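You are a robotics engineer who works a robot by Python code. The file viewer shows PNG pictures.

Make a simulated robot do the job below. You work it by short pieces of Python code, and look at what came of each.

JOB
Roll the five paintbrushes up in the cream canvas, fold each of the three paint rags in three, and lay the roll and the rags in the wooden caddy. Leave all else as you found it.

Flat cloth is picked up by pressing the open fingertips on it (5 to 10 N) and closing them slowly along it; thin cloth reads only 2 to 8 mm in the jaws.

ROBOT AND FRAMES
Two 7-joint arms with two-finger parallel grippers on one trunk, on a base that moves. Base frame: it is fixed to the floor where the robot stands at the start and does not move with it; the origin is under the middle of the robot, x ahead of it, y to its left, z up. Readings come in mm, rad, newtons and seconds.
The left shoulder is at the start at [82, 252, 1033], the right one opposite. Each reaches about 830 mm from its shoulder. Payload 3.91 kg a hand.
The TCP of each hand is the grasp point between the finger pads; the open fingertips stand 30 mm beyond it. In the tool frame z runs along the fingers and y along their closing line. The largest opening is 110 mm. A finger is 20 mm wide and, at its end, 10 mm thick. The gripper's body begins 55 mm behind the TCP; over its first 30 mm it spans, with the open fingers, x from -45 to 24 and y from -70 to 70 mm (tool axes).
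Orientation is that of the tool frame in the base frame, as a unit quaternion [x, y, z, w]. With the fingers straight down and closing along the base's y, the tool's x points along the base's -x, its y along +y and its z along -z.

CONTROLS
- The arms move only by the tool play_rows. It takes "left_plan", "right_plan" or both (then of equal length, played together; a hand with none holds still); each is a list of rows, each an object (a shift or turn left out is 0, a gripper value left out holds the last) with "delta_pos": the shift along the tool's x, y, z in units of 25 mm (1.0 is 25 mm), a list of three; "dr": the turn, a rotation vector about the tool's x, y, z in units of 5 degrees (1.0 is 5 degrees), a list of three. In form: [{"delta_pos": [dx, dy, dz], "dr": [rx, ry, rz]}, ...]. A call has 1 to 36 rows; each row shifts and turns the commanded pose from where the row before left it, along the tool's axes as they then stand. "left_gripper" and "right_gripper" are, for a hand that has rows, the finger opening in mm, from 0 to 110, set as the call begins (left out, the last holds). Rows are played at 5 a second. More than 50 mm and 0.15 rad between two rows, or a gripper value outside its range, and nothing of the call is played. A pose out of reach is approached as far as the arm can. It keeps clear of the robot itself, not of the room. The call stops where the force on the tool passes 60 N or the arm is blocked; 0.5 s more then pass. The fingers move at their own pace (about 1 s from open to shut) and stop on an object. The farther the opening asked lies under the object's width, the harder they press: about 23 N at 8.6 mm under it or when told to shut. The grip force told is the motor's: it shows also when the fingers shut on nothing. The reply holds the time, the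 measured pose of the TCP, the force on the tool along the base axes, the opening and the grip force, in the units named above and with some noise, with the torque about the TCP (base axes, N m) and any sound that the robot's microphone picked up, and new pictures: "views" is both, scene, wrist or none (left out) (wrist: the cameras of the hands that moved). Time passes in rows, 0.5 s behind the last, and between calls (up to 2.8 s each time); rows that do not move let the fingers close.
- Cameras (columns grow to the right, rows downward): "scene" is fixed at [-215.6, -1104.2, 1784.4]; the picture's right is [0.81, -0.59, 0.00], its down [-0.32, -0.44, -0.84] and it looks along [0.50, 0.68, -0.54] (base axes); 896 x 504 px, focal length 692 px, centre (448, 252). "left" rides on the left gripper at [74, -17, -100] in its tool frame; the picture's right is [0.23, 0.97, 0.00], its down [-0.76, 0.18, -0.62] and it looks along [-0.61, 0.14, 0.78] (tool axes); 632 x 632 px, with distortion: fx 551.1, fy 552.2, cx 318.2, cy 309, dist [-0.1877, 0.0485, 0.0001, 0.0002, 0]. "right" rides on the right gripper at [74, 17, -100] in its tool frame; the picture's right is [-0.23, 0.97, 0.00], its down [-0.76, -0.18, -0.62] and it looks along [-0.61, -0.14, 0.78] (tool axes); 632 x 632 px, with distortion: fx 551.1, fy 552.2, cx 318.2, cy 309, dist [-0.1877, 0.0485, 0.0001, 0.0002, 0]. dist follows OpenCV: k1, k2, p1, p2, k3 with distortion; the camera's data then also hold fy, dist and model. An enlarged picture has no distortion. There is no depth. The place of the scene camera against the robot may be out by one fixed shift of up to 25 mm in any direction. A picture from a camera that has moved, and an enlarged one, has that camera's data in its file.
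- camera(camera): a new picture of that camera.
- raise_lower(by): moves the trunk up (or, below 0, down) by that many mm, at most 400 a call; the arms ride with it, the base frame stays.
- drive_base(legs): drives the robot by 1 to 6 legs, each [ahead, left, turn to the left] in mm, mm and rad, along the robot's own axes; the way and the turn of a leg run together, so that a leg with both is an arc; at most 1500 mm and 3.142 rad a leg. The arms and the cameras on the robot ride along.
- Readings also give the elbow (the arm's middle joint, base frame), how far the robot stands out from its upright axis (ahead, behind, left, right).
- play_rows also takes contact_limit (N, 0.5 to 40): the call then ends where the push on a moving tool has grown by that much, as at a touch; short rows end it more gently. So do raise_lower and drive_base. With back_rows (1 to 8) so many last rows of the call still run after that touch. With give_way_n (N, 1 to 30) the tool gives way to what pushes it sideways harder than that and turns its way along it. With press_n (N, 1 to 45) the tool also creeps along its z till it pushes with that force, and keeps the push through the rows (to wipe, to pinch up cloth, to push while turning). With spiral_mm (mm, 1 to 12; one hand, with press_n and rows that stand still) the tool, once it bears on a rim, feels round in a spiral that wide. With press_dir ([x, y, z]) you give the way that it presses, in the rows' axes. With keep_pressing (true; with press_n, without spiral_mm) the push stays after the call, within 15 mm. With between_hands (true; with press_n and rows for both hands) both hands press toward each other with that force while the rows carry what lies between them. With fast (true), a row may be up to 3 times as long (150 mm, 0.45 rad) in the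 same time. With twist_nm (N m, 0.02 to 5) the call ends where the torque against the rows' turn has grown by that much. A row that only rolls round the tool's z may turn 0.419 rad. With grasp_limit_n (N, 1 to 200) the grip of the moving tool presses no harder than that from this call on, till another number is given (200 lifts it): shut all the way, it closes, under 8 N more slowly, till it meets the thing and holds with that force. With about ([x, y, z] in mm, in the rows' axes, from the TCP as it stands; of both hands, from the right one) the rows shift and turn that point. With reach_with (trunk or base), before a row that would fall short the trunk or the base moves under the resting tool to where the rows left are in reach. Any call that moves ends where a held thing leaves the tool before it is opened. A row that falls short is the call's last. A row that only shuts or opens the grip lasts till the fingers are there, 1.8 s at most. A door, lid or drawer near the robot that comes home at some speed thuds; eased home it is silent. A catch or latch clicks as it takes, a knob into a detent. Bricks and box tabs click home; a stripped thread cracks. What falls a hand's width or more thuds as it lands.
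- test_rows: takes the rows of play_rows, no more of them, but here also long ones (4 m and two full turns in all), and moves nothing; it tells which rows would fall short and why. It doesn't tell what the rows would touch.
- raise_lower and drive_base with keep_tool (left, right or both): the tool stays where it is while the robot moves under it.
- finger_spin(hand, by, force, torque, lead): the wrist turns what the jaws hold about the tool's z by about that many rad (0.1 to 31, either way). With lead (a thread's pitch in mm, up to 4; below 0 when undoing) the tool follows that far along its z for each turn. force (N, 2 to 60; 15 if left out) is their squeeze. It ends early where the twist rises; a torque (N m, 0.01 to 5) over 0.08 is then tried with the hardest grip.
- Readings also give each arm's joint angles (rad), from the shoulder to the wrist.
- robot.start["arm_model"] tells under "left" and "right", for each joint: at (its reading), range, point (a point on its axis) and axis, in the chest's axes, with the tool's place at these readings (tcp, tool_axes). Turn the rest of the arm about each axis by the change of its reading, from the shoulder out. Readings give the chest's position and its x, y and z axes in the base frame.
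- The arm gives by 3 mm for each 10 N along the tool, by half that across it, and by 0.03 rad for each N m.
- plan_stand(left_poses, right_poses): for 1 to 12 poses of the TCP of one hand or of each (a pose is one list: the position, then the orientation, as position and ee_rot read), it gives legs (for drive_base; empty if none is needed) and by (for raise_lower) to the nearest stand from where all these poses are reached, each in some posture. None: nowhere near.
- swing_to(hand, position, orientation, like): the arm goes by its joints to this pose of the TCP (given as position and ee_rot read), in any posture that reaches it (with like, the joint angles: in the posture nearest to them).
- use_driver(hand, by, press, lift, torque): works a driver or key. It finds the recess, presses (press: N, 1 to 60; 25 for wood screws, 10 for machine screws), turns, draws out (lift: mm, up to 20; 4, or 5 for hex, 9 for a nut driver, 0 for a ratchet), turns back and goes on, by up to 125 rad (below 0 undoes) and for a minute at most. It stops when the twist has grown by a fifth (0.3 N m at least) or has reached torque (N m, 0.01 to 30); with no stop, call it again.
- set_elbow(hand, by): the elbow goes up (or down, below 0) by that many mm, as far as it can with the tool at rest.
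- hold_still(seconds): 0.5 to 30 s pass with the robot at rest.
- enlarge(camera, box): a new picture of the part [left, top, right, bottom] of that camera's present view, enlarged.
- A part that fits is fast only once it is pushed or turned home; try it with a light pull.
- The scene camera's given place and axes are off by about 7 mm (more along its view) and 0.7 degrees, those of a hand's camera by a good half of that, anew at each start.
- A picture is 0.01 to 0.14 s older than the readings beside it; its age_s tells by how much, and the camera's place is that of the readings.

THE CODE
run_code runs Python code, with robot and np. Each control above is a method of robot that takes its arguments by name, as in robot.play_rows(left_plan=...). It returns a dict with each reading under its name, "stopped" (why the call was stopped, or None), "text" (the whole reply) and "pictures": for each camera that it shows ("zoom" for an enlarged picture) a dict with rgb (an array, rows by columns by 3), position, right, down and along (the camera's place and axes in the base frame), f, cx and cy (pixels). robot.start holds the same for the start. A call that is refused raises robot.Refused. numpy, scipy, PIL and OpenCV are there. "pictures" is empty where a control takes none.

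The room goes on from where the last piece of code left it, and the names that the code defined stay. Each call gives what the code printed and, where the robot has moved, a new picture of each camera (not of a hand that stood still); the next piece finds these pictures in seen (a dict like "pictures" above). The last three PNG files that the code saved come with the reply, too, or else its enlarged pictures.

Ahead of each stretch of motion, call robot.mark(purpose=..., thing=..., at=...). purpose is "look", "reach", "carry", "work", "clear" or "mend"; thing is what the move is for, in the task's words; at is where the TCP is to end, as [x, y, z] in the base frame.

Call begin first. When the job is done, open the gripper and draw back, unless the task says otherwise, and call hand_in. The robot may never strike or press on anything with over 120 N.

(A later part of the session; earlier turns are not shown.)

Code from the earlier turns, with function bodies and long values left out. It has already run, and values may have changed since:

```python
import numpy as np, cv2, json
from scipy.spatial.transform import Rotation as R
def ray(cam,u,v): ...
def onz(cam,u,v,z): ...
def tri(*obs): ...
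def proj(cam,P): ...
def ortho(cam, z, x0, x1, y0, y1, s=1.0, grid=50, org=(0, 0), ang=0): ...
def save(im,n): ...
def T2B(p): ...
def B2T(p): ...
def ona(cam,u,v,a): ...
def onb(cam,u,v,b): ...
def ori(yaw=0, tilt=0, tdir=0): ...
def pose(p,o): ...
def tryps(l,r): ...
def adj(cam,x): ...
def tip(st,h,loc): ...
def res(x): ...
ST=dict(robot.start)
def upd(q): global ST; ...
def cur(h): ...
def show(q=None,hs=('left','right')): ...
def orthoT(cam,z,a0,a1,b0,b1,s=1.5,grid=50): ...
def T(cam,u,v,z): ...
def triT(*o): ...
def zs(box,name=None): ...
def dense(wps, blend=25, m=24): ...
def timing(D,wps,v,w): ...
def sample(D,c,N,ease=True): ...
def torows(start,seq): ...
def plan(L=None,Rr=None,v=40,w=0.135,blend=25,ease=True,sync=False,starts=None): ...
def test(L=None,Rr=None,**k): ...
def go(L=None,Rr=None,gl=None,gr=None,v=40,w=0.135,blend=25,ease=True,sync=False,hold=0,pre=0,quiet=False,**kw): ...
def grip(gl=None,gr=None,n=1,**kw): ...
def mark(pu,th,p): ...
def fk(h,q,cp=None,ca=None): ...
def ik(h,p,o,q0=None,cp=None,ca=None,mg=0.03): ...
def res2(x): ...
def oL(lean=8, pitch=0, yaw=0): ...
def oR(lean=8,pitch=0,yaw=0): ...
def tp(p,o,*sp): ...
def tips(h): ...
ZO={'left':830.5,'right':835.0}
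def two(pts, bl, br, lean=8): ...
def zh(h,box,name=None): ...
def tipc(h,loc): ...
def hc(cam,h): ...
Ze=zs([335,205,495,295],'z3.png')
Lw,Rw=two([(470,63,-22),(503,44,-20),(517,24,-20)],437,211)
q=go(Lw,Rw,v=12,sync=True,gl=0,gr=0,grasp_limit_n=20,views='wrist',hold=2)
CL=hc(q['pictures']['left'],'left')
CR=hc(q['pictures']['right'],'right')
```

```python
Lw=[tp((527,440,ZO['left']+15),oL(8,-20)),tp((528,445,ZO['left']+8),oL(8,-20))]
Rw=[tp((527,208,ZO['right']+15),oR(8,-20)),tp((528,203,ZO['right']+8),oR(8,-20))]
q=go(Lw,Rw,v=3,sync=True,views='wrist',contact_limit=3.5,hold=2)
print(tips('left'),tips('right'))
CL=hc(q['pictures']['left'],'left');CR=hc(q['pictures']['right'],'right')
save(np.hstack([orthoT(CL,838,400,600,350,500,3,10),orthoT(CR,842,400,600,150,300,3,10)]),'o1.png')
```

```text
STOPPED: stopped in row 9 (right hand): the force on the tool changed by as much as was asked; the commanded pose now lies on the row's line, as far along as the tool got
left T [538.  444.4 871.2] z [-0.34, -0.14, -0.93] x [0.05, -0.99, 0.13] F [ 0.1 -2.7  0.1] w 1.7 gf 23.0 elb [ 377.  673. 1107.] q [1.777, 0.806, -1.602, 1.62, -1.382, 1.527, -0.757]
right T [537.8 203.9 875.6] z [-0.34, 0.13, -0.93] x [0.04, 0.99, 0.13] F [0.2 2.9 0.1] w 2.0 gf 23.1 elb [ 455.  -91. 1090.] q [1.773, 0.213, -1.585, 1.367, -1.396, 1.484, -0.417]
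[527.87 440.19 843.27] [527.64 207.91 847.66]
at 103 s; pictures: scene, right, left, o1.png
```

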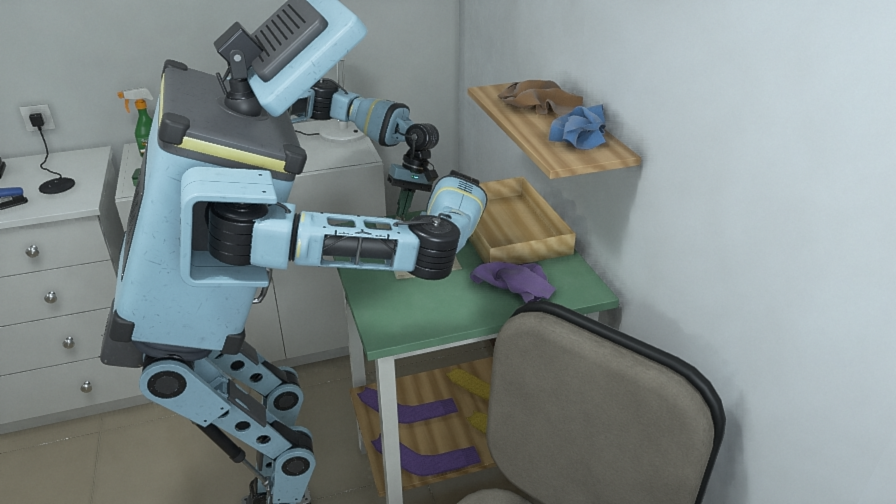

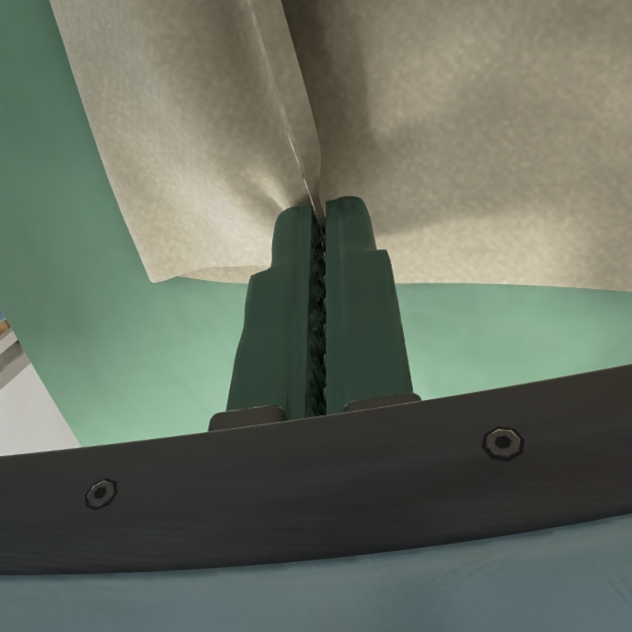

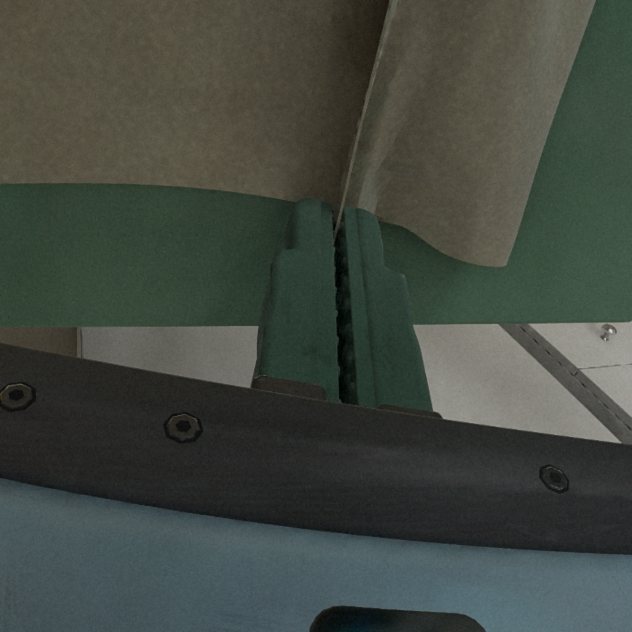

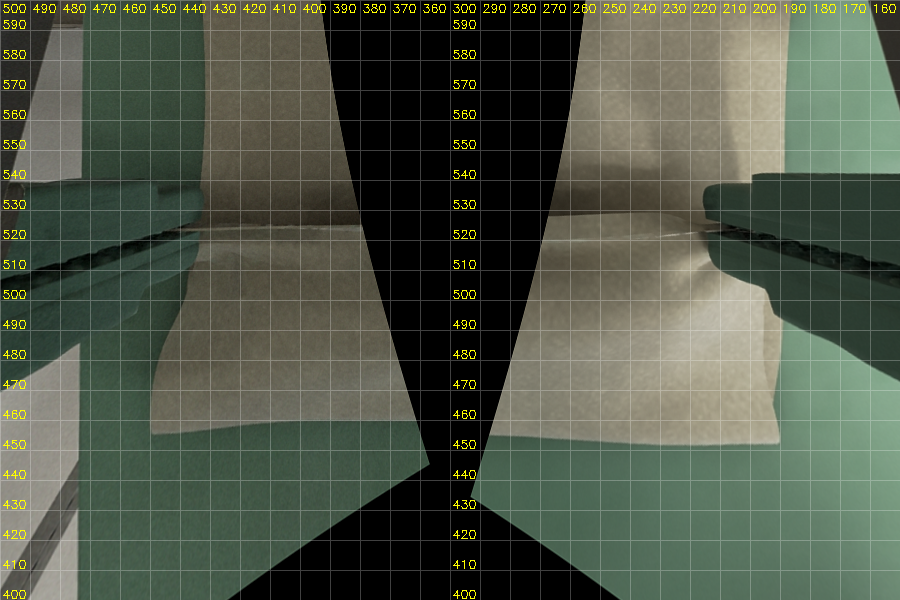

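```python
Lw=[tp((526,441.2,ZO['left']+6),oL(8,-18)),tp((492,441.2,ZO['left']+5.5),oL(8,-15))]
Rw=[tp((526,206.9,ZO['right']+6.5),oR(8,-18)),tp((492,206.9,ZO['right']+6),oR(8,-15))]
mark('work','canvas',Rw[-1][0])
q=go(Lw,Rw,v=4,sync=True,views='wrist',blend=4)
print(tips('left'),tips('right'))
CL=hc(q['pictures']['left'],'left');CR=hc(q['pictures']['right'],'right')
save(np.hstack([orthoT(CL,838,380,580,350,500,3,10),orthoT(CR,842,380,580,150,300,3,10)]),'o1.png')
Ze=zs([365,235,477,298],'z3.png')
```

```text
left T [499.8 445.5 865.3] z [-0.26, -0.14, -0.95] x [0.04, -0.99, 0.14] F [ 0.2 -4.4  0.3] w 1.7 gf 23.5 elb [ 350.  700. 1107.] q [1.752, 0.918, -1.607, 1.847, -1.475, 1.436, -0.651]
right T [500.  203.1 870.9] z [-0.26, 0.15, -0.96] x [0.05, 0.99, 0.14] F [0.5 4.5 0.2] w 2.0 gf 23.0 elb [ 451. -116. 1088.] q [1.768, 0.288, -1.613, 1.614, -1.501, 1.393, -0.243]
[491.98 441.2  836.66] [492.36 207.59 842.25]
at 106 s; pictures: scene, right, left, o1.png, z3.png
```

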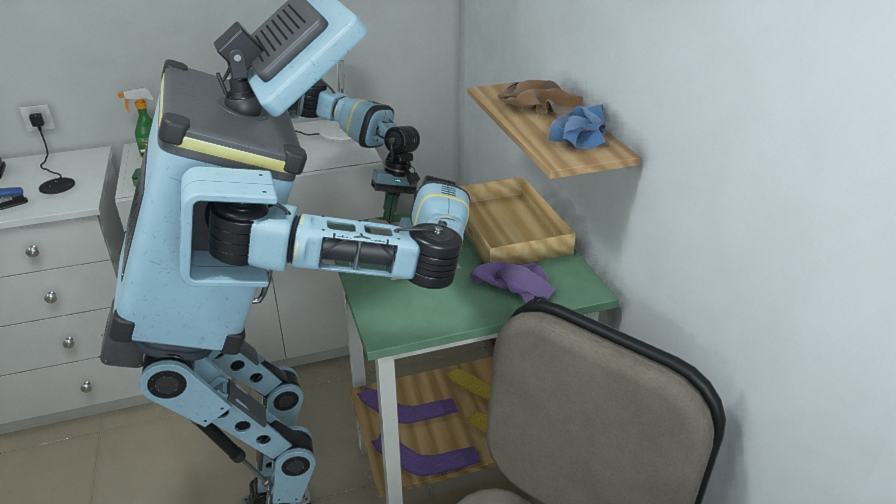

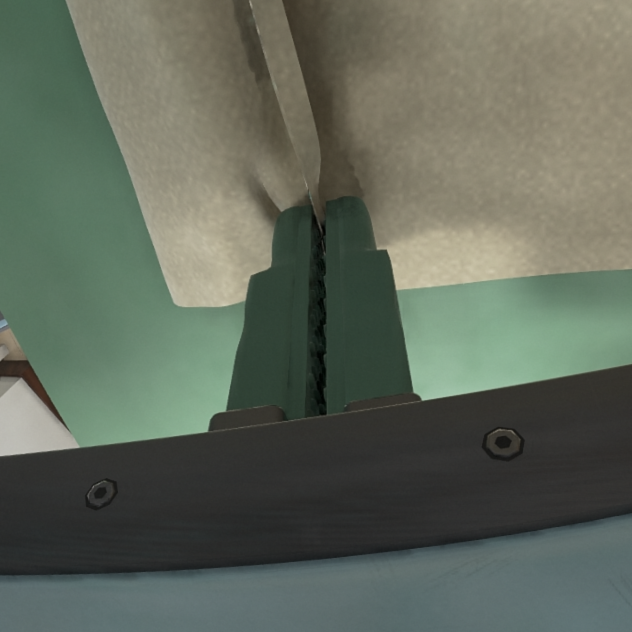

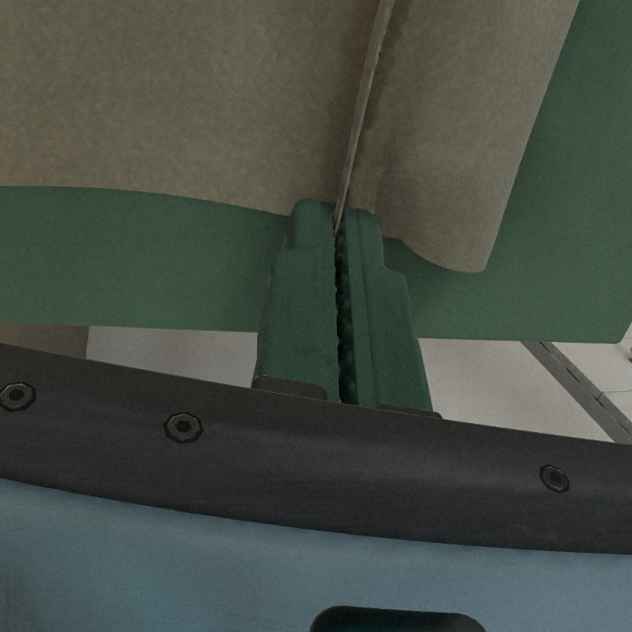

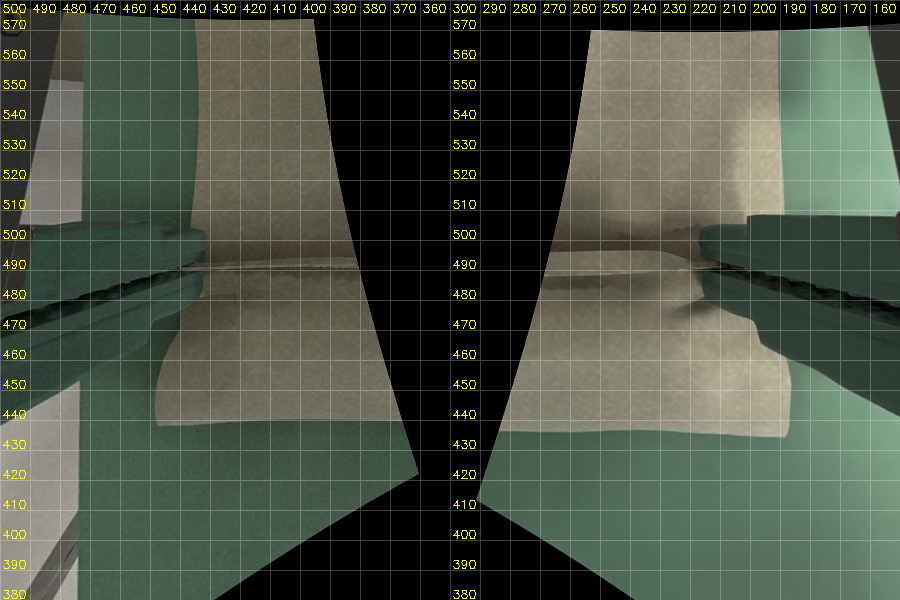

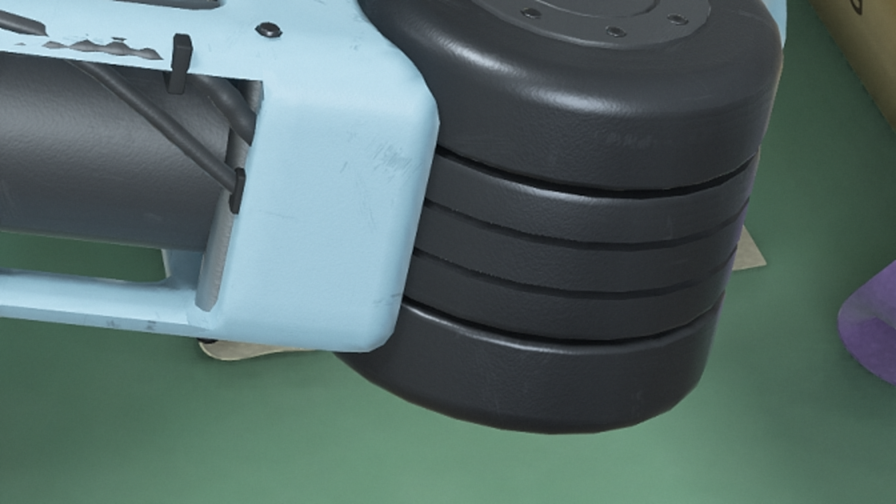

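```python
print('far right corner',T(Ze,766,264,835))
Lw=[tp((474,441.2,ZO['left']+5.5),oL(8,-15))]
Rw=[tp((474,206.9,ZO['right']+6),oR(8,-15))]
mark('work','canvas',Rw[-1][0])
q=go(Lw,Rw,v=4,sync=True,views='wrist',blend=4)
print(tips('left'),tips('right'))
CL=hc(q['pictures']['left'],'left');CR=hc(q['pictures']['right'],'right')
save(np.hstack([orthoT(CL,838,380,580,350,500,3,10),orthoT(CR,842,380,580,150,300,3,10)]),'o1.png')
Ze=zs([365,235,477,298],'z3.png')
```

```text
far right corner [609.5 185.8 835. ]
left T [481.8 445.2 865.2] z [-0.26, -0.14, -0.96] x [0.04, -0.99, 0.14] F [ 0.1 -4.6  0.3] w 1.7 gf 23.6 elb [ 341.  708. 1107.] q [1.742, 0.951, -1.609, 1.92, -1.494, 1.426, -0.611]
right T [481.7 202.6 870.1] z [-0.25, 0.13, -0.96] x [0.03, 0.99, 0.13] F [0.3 5.2 0.1] w 2.0 gf 22.5 elb [ 450. -119. 1088.] q [1.766, 0.297, -1.625, 1.682, -1.518, 1.391, -0.195]
[474.07 440.98 836.51] [474.15 206.62 841.35]
at 109 s; pictures: scene, right, left, o1.png, z3.png
```

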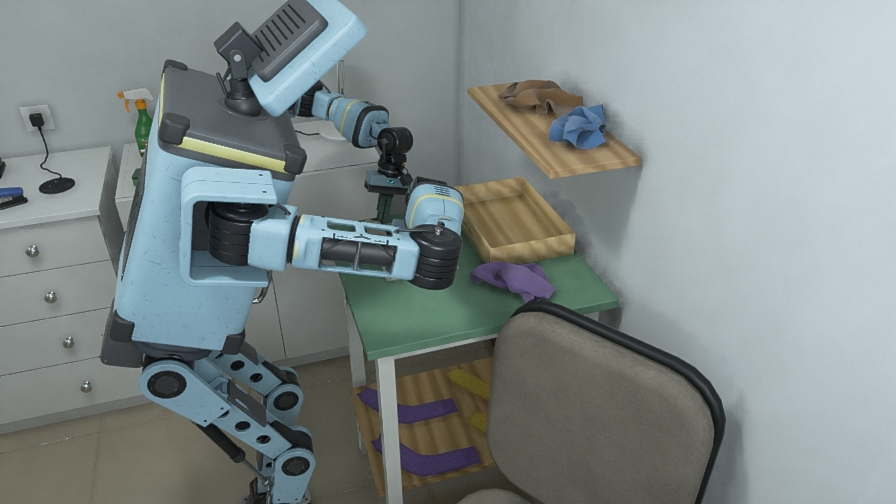

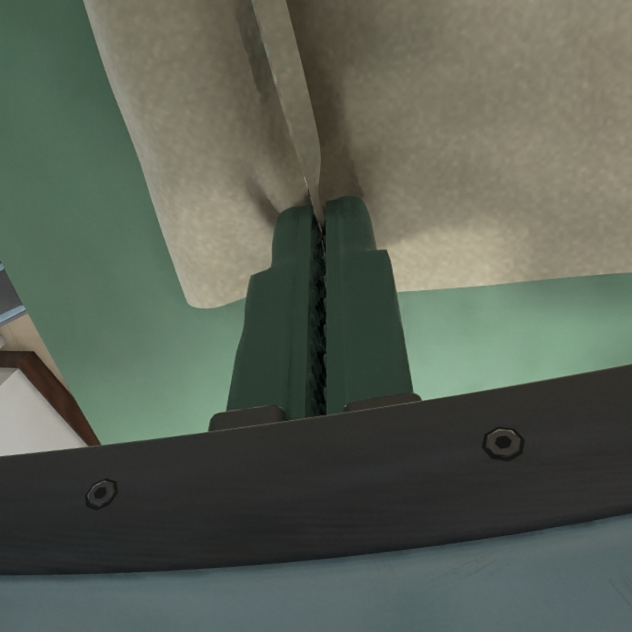

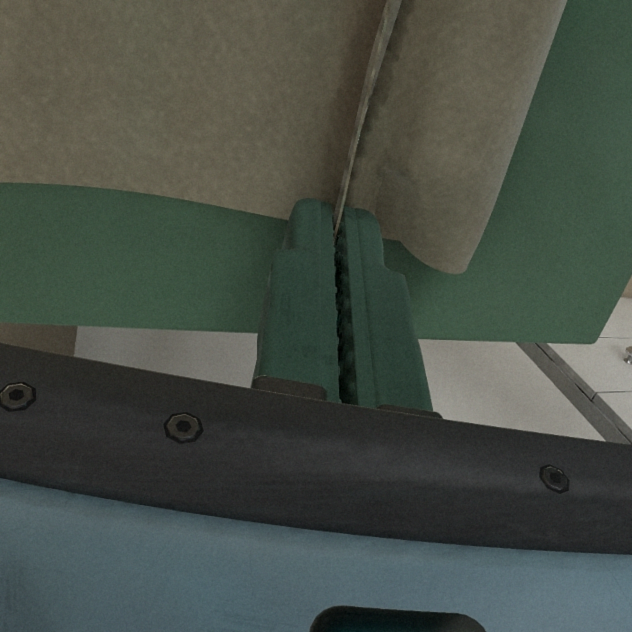

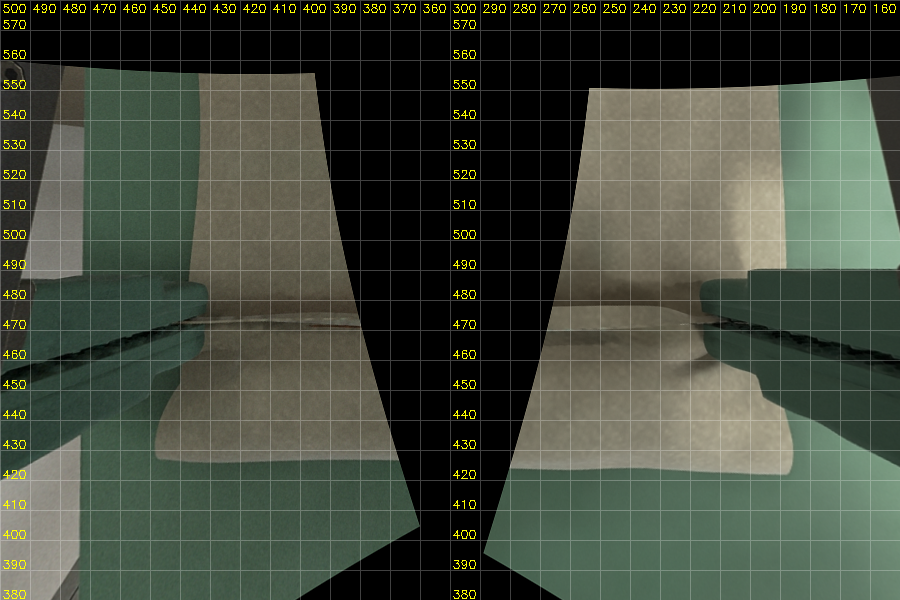

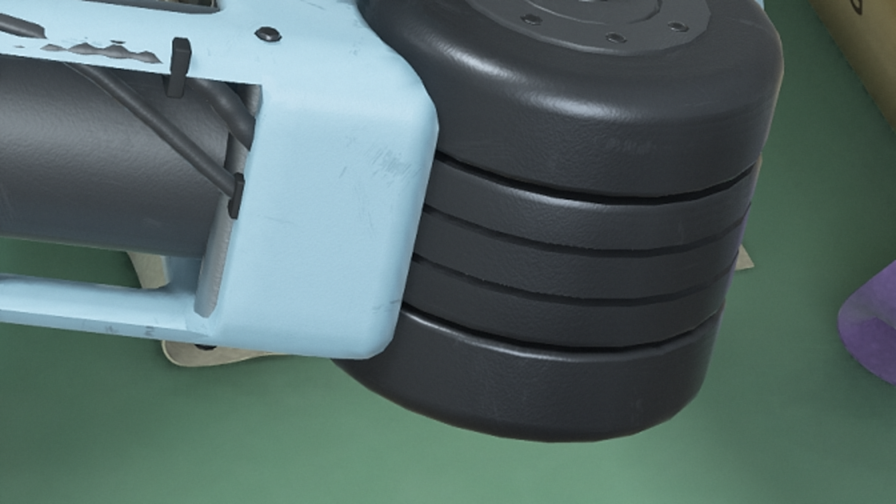

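```python
Lw,Rw=two([(479,22,-25),(466,46,-38),(446,60,-45),(452,46,-50),(463,33,-52)],439.3,208.7)
test(Lw,Rw,sync=True)
mark('work','canvas',Rw[-1][0])
q=go(Lw,Rw,v=10,sync=True,views='wrist',blend=10)
print(tips('left'),tips('right'))
CL=hc(q['pictures']['left'],'left');CR=hc(q['pictures']['right'],'right')
save(np.hstack([orthoT(CL,838,380,580,350,500,3,10),orthoT(CR,842,380,580,150,300,3,10)]),'o1.png')
Ze=zs([365,235,477,298],'z3.png')
```

```text
every row is in reach
left T [486.4 444.2 881.6] z [-0.78, -0.14, -0.61] x [0.11, -0.99, 0.09] F [-0.1 -1.5  0.1] w 1.7 gf 22.4 elb [ 393.  645. 1086.] q [1.716, 0.698, -1.635, 1.395, -1.03, 1.876, -0.761]
right T [485.9 203.9 886.1] z [-0.78, 0.14, -0.61] x [0.11, 0.99, 0.08] F [ 0.3  1.6 -0.1] w 2.0 gf 23.0 elb [ 447.  -62. 1054.] q [1.655, 0.126, -1.522, 1.112, -1.026, 1.791, -0.459]
[463.12 439.88 863.21] [462.4  207.99 867.86]
at 111 s; pictures: scene, right, left, o1.png, z3.png
```

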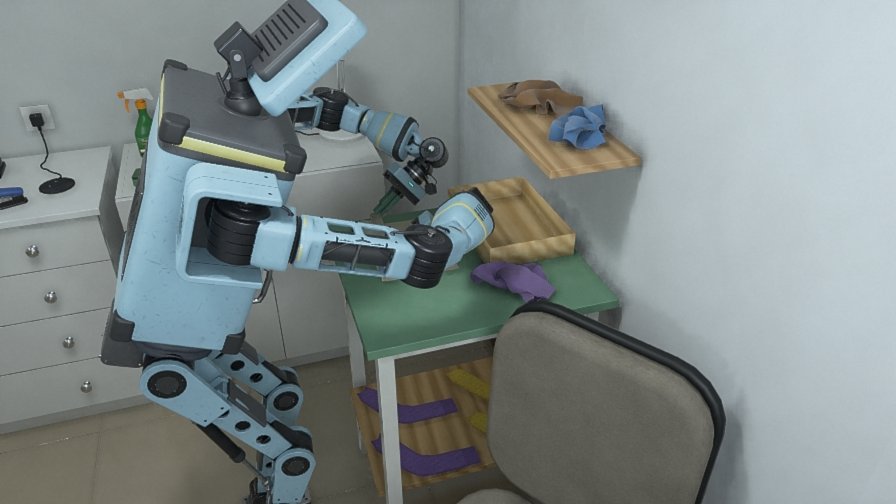

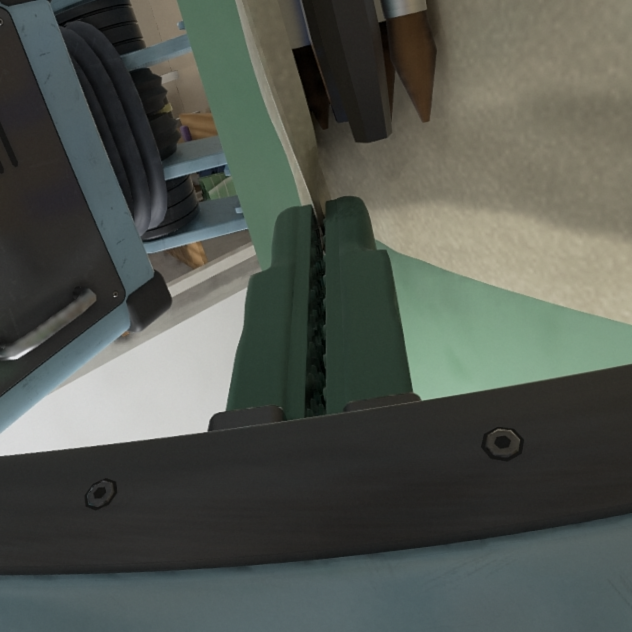

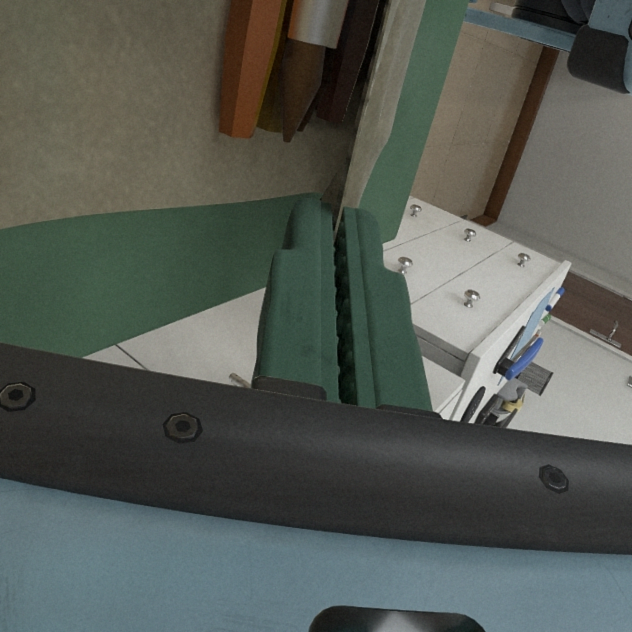

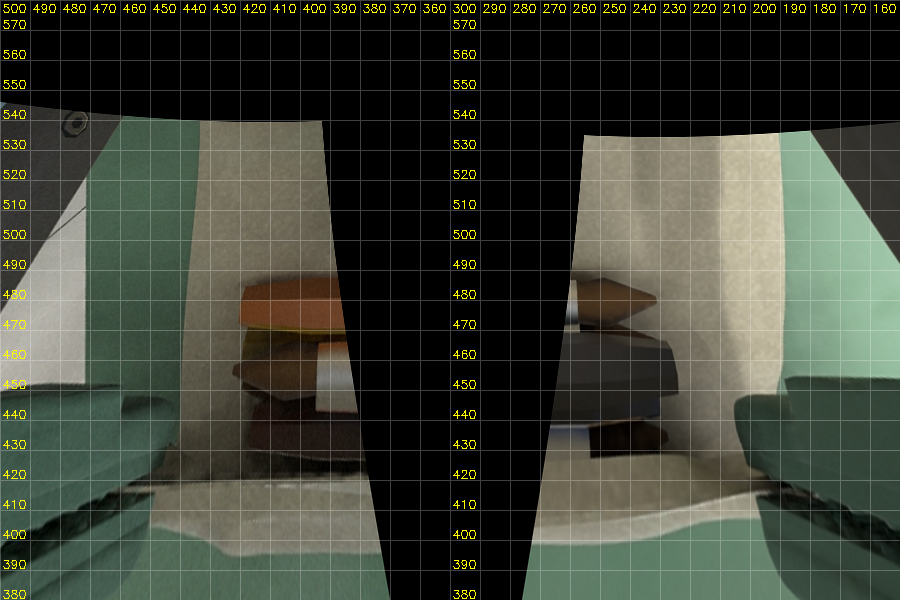

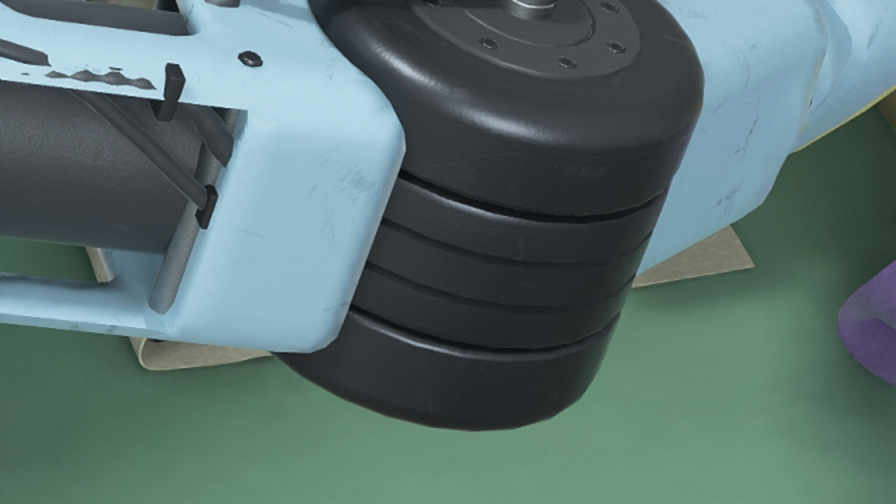

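```python
Lw,Rw=two([(475,29,-52)],438.5,209.5)
q=go(Lw,Rw,v=6,sync=True,quiet=True)
Lw,Rw=two([(488,31,-52,6),(515,42,-40,14),(578,40,0,24)],430,216)
Lw[0]=tp((488,438.5,ZO['left']+31),oL(8,-52),6);Rw[0]=tp((488,209.5,ZO['right']+31),oR(8,-52),6)
mark('clear','canvas',Rw[-1][0])
q=go(Lw,Rw,sync=True,gl=22,gr=22,pre=2,views='wrist',grasp_limit_n=200)
CL=hc(q['pictures']['left'],'left');CR=hc(q['pictures']['right'],'right')
save(np.hstack([orthoT(CL,830.5,420,680,350,500,3,10),orthoT(CR,835,420,680,150,300,3,10)]),'o1.png')
Ze=zs([365,235,477,298],'z3.png')
```

```text
left T [578.6 434.9 900.4] z [-0.0, -0.14, -0.99] x [-0.0, -0.99, 0.14] F [-0.1  0.4 -0.1] w 21.8 gf 0.1 elb [ 371.  684. 1138.] q [1.906, 0.85, -1.669, 1.763, -1.573, 1.312, -0.672]
right T [577.1 213.1 905.2] z [-0.0, 0.14, -0.99] x [-0.0, 0.99, 0.14] F [0.1 0.3 0. ] w 22.1 gf 0.0 elb [ 461.  -97. 1128.] q [1.897, 0.23, -1.644, 1.499, -1.616, 1.337, -0.302]
at 116 s; pictures: scene, right, left, o1.png, z3.png
```

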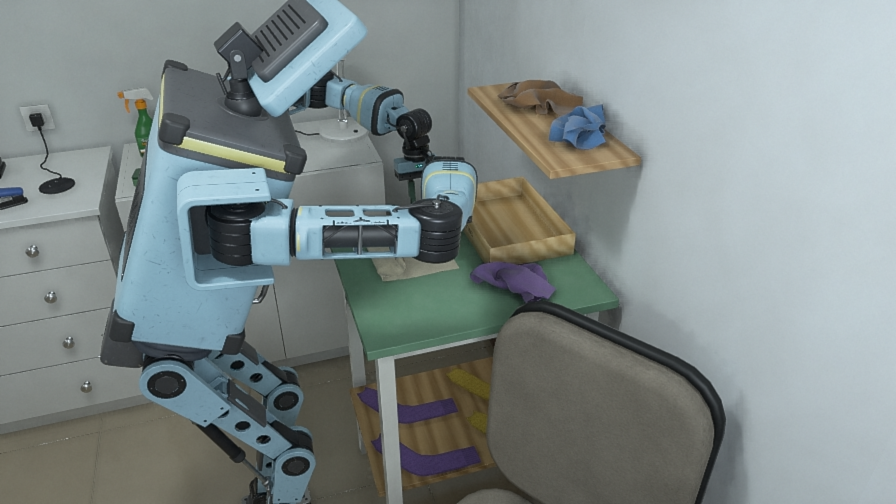

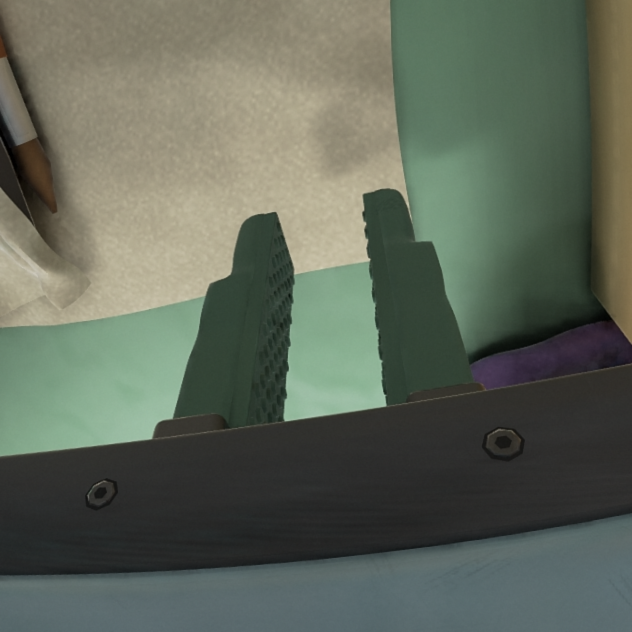

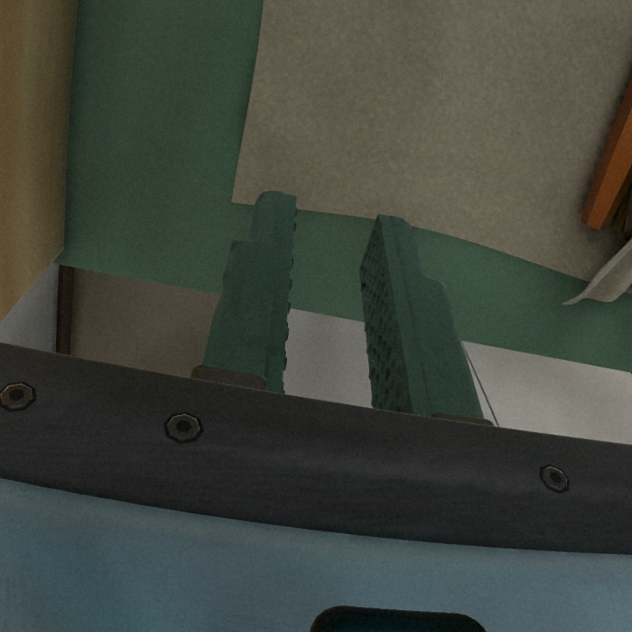

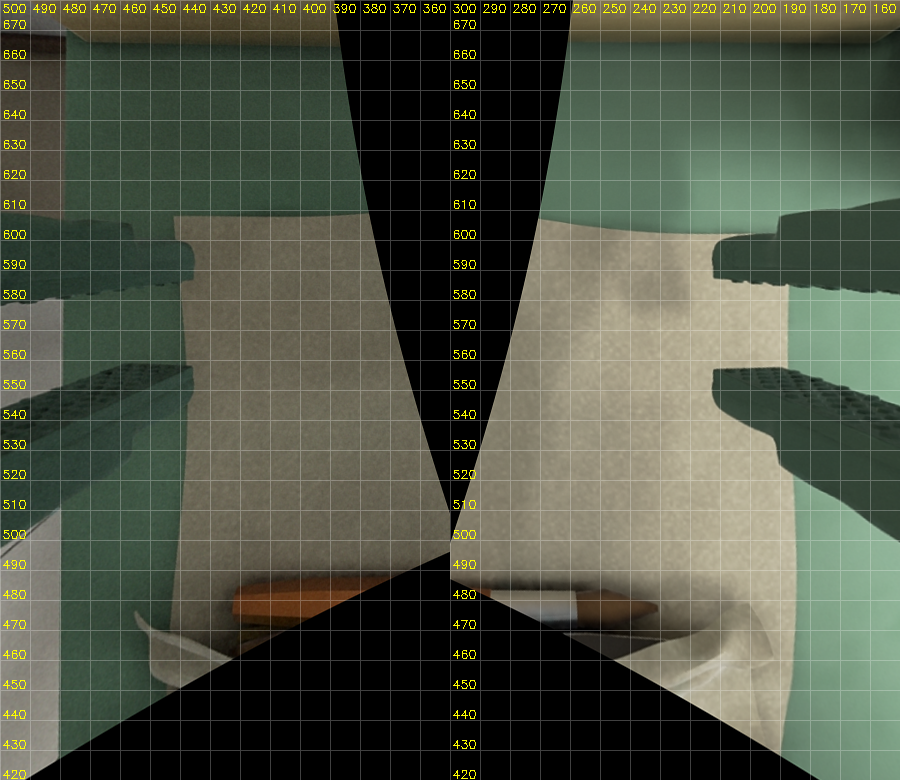

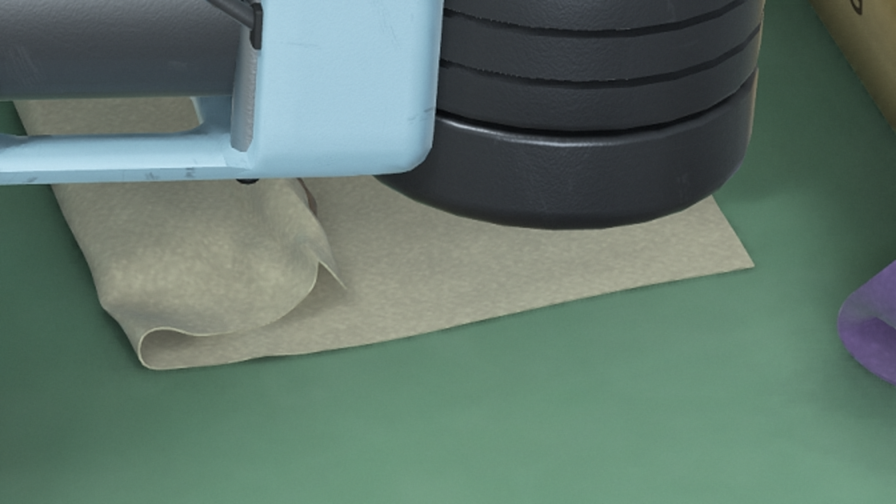

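```python
mark('reach','canvas',(451,318,900))
q=go([tp((600,525,885),oL())],[tp((520,250,895),oR(4)),tp((451,318,895),oR(0)),tp((451,318,880),oR(0),12)],v=30,gr=82,views='wrist')
CR=hc(q['pictures']['right'],'right')
save(orthoT(CR,845,380,560,180,420,3,10),'o1.png')
```

```text
left T [599.7 529.1 914.3] z [0.0, -0.14, -0.99] x [0.0, -0.99, 0.14] F [ 0.1  0.3 -0.2] w 21.8 gf 0.1 elb [ 339.  715. 1146.] q [1.92, 0.984, -1.651, 1.625, -1.504, 1.351, -0.941]
right T [452.  317.  909.1] z [-0.01, -0.0, -1.0] x [-0.0, 1.0, -0.0] F [-0.2  0.   0.2] w 81.9 gf 0.2 elb [ 459.   11. 1136.] q [1.918, -0.093, -1.691, 1.585, -1.642, 1.457, 0.117]
at 118 s; pictures: scene, right, left, o1.png
```

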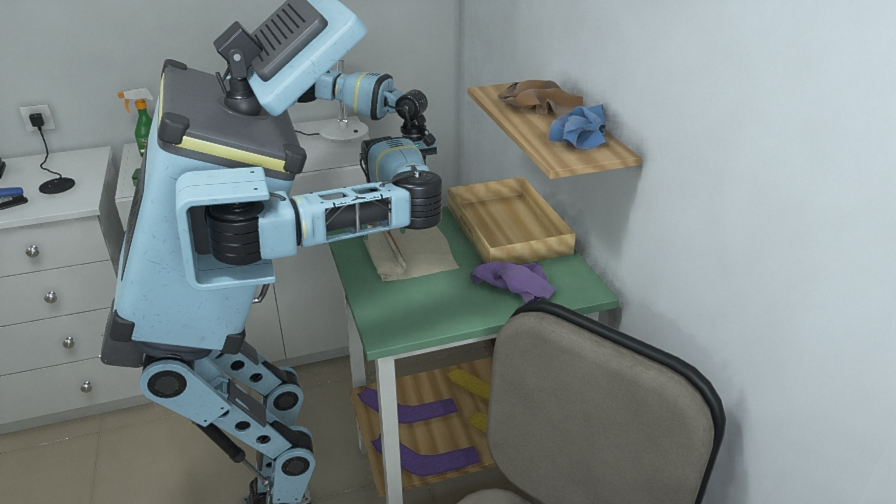

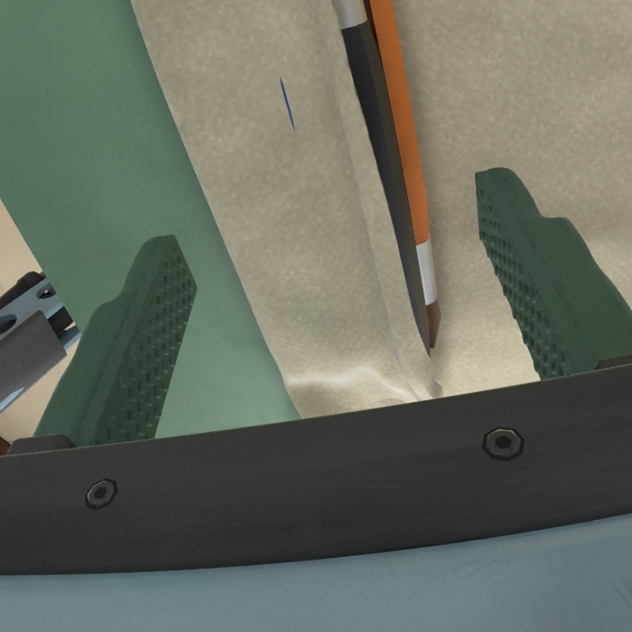

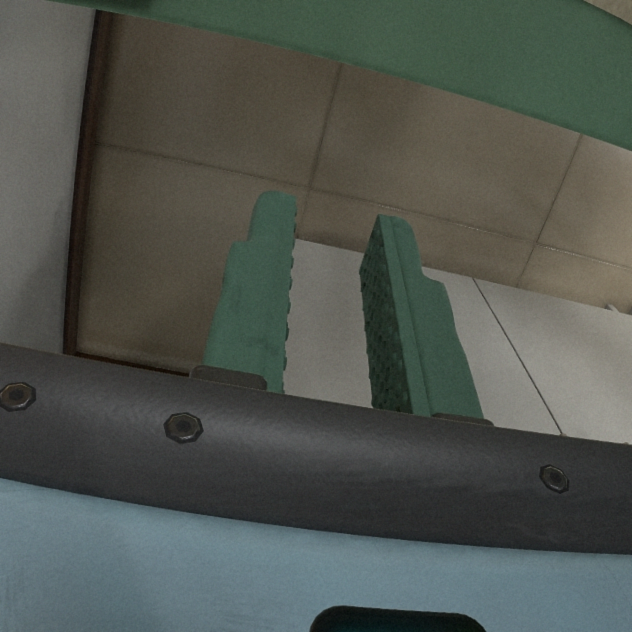

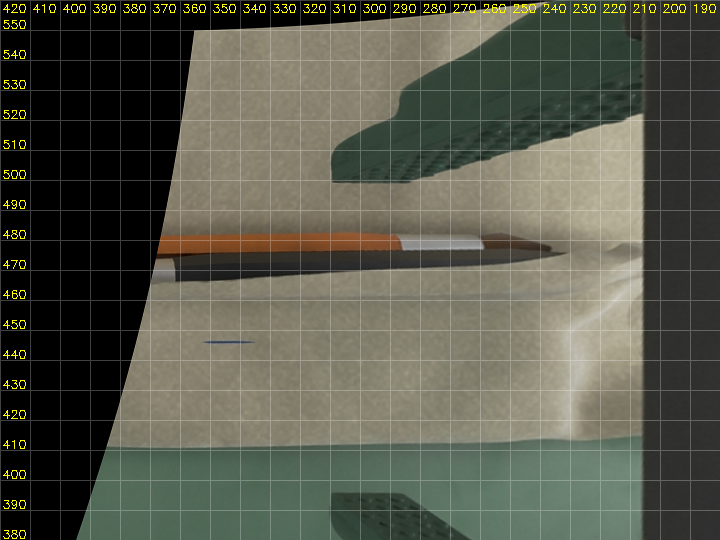

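```python
Ze=zs([350,215,470,283],'z3.png')
Zf=zs([372,250,428,282],'z2.png')
Zg=zs([352,218,408,250],'z1.png')
```

```text
at 118 s; pictures: z3.png, z2.png, z1.png
```

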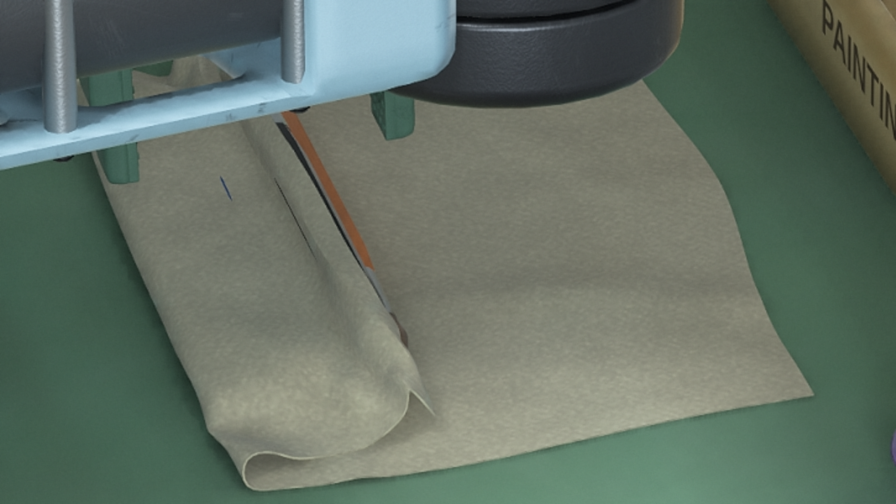

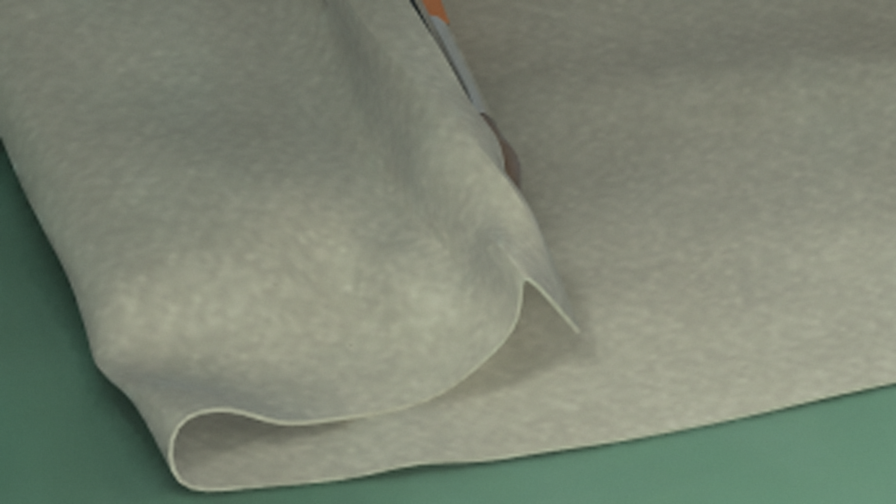

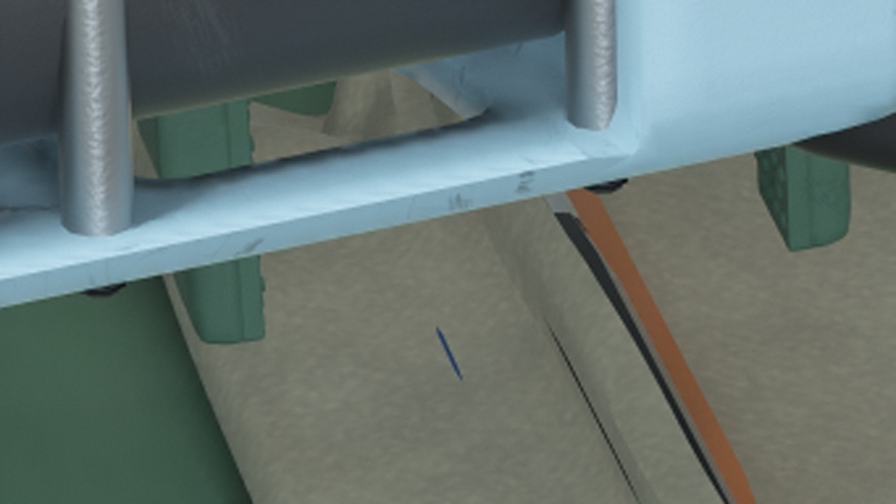

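```python
for bb in (195,205): print(onb(Zf,525,280,bb),onb(Zf,578,332,bb))
Lw=[tp((520,500,880),oL()),tp((468,440,ZO['left']+42),oL(),25)]
Rw=[tp((460,270,888),oR(4)),tp((472,210,ZO['right']+42),oR(),25)]
mark('reach','canvas',Rw[-1][0])
q=go(Lw,Rw,v=30,gl=30,gr=30,views='wrist',sync=True)
CL=hc(q['pictures']['left'],'left');CR=hc(q['pictures']['right'],'right')
save(np.hstack([orthoT(CL,848,380,540,350,500,3,10),orthoT(CR,850,380,540,150,300,3,10)]),'o1.png')
ZR=hc(zh('right',[150,60,450,360],'z1.png'),'right');ZL=hc(zh('left',[190,60,490,360],'z2.png'),'left')
```

```text
[475.54 195.   857.02] [483.34 195.   846.15]
[478.06 205.   850.03] [485.93 205.   839.08]
left T [467.2 443.8 902.4] z [0.0, -0.14, -0.99] x [-0.0, -0.99, 0.14] F [ 0.1  0.4 -0.1] w 29.6 gf 0.0 elb [ 313.  733. 1141.] q [1.894, 1.077, -1.703, 2.201, -1.679, 1.295, -0.449]
right T [471.4 206.5 907.8] z [0.0, 0.14, -0.99] x [0.0, 0.99, 0.14] F [-0.1  0.2  0.2] w 29.6 gf 0.0 elb [ 456. -126. 1133.] q [1.911, 0.318, -1.691, 1.922, -1.7, 1.323, 0.049]
at 119 s; pictures: scene, right, left, o1.png, z1.png, z2.png
```

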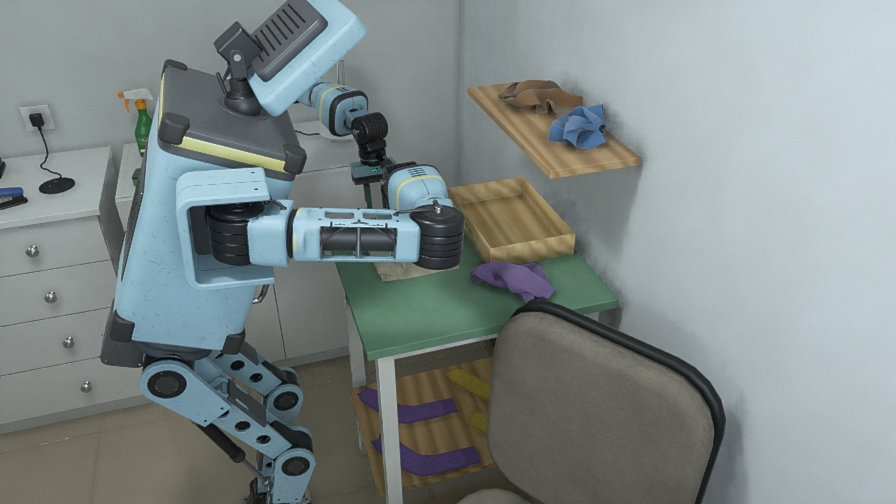

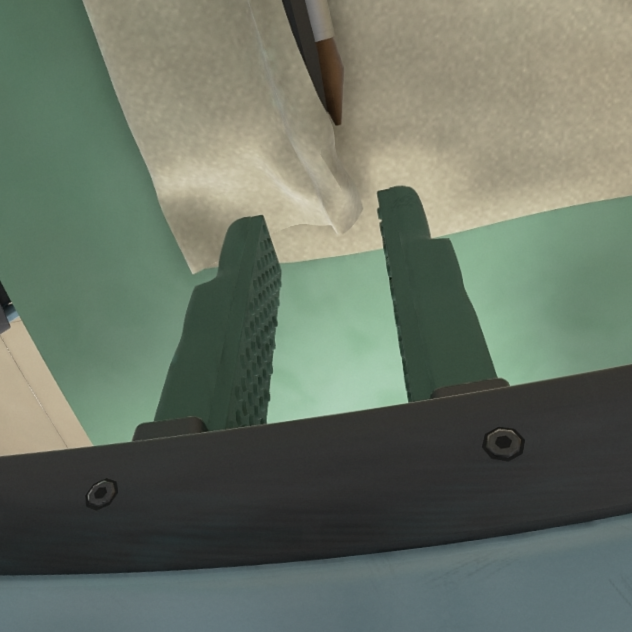

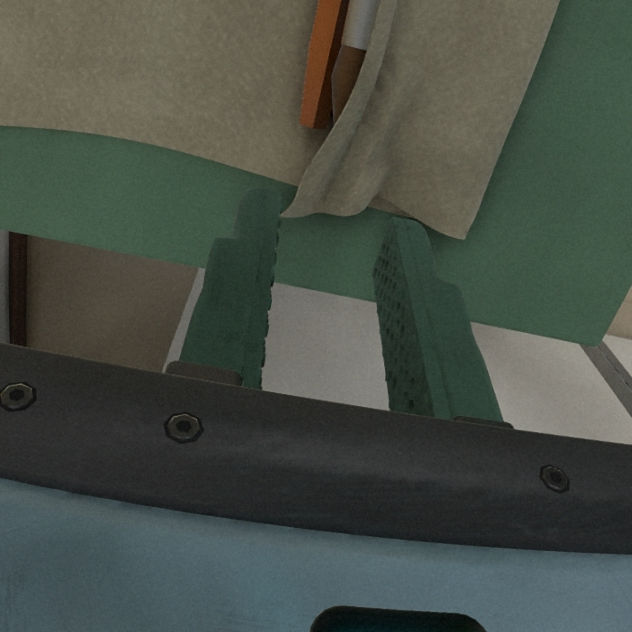

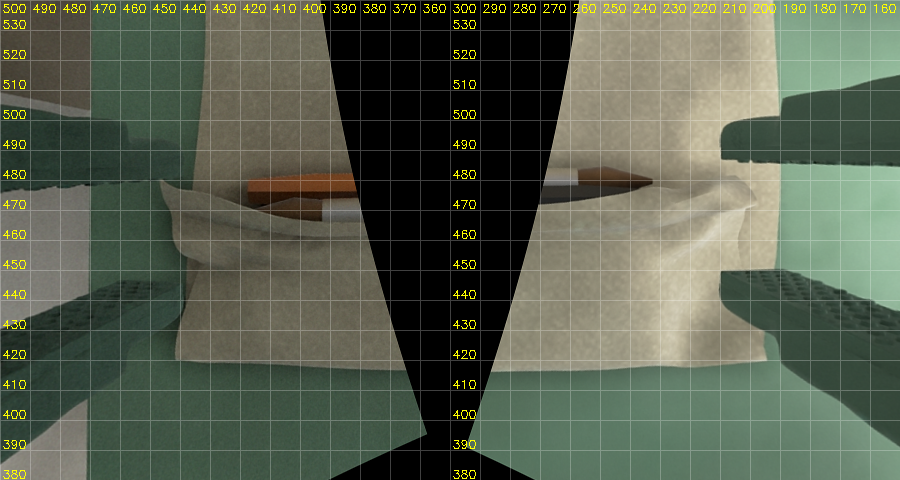

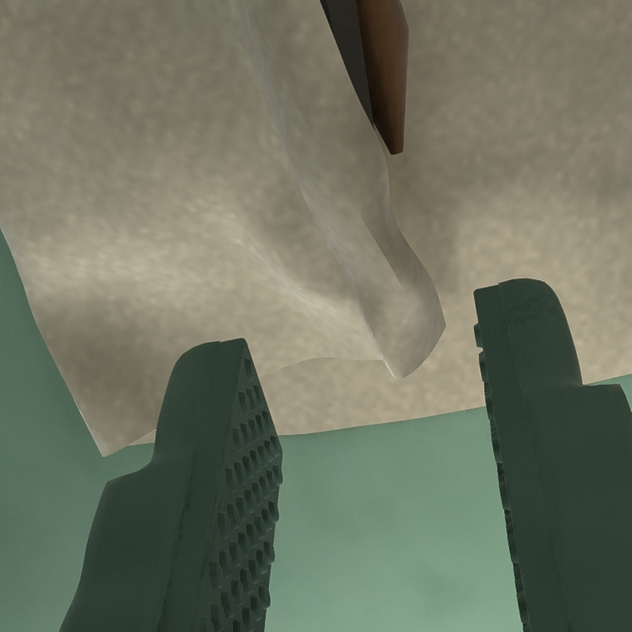

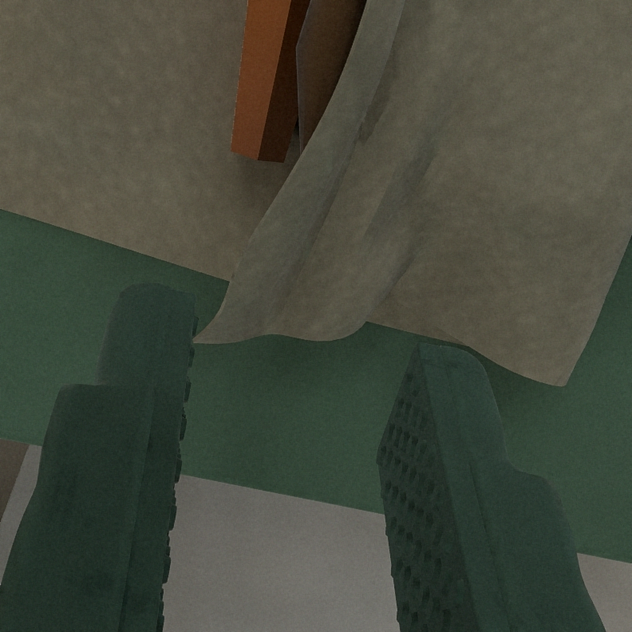

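```python
MNT={}
for h in ('left','right'):
    c=seen[h];p=np.array(ST[h+'_position']);O=R.from_quat(ST[h+'_ee_rot']).as_matrix()
    MNT[h]=(c,O.T@(c['position']-p),[O.T@c[k] for k in ('right','down','along')])
def camfrom(h,pT,o):
    c,t,ax=MNT[h];c=dict(c);O=o.as_matrix();c['position']=T2B(pT)+O@t
    for k,v in zip(('right','down','along'),ax): c[k]=O@v
    return hc(c,h)
Lp=camfrom('left',(578.6,434.9,900.4),oL());Rp=camfrom('right',(577.1,213.1,905.2),oR())
print('L corner',triT((Lp,563,303),(ZL,194,343)))
print('L step',triT((Lp,612,301),(ZL,340,340)))
print('R peak',triT((Rp,60,309),(ZR,398,377)),triT((Zf,525,280),(ZR,398,377)))
print('R corner',triT((Rp,88,286),(ZR,445,327)),triT((Zf,578,332),(ZR,445,327)))
```

```text
L corner (array([479.5, 452.1, 835.1]), [0.1, 0.1])
L step (array([454.3, 448.9, 828.8]), [0.4, 0.4])
R peak (array([472.7, 199.1, 850.7]), [0.8, 0.8]) (array([474.7, 199.2, 854.3]), [1.8, 1.8])
R corner (array([481.3, 201.6, 840.5]), [0.5, 0.5]) (array([483.1, 201.3, 841.9]), [1.8, 1.8])
at 119 s; pictures: none, as the robot has not moved
```

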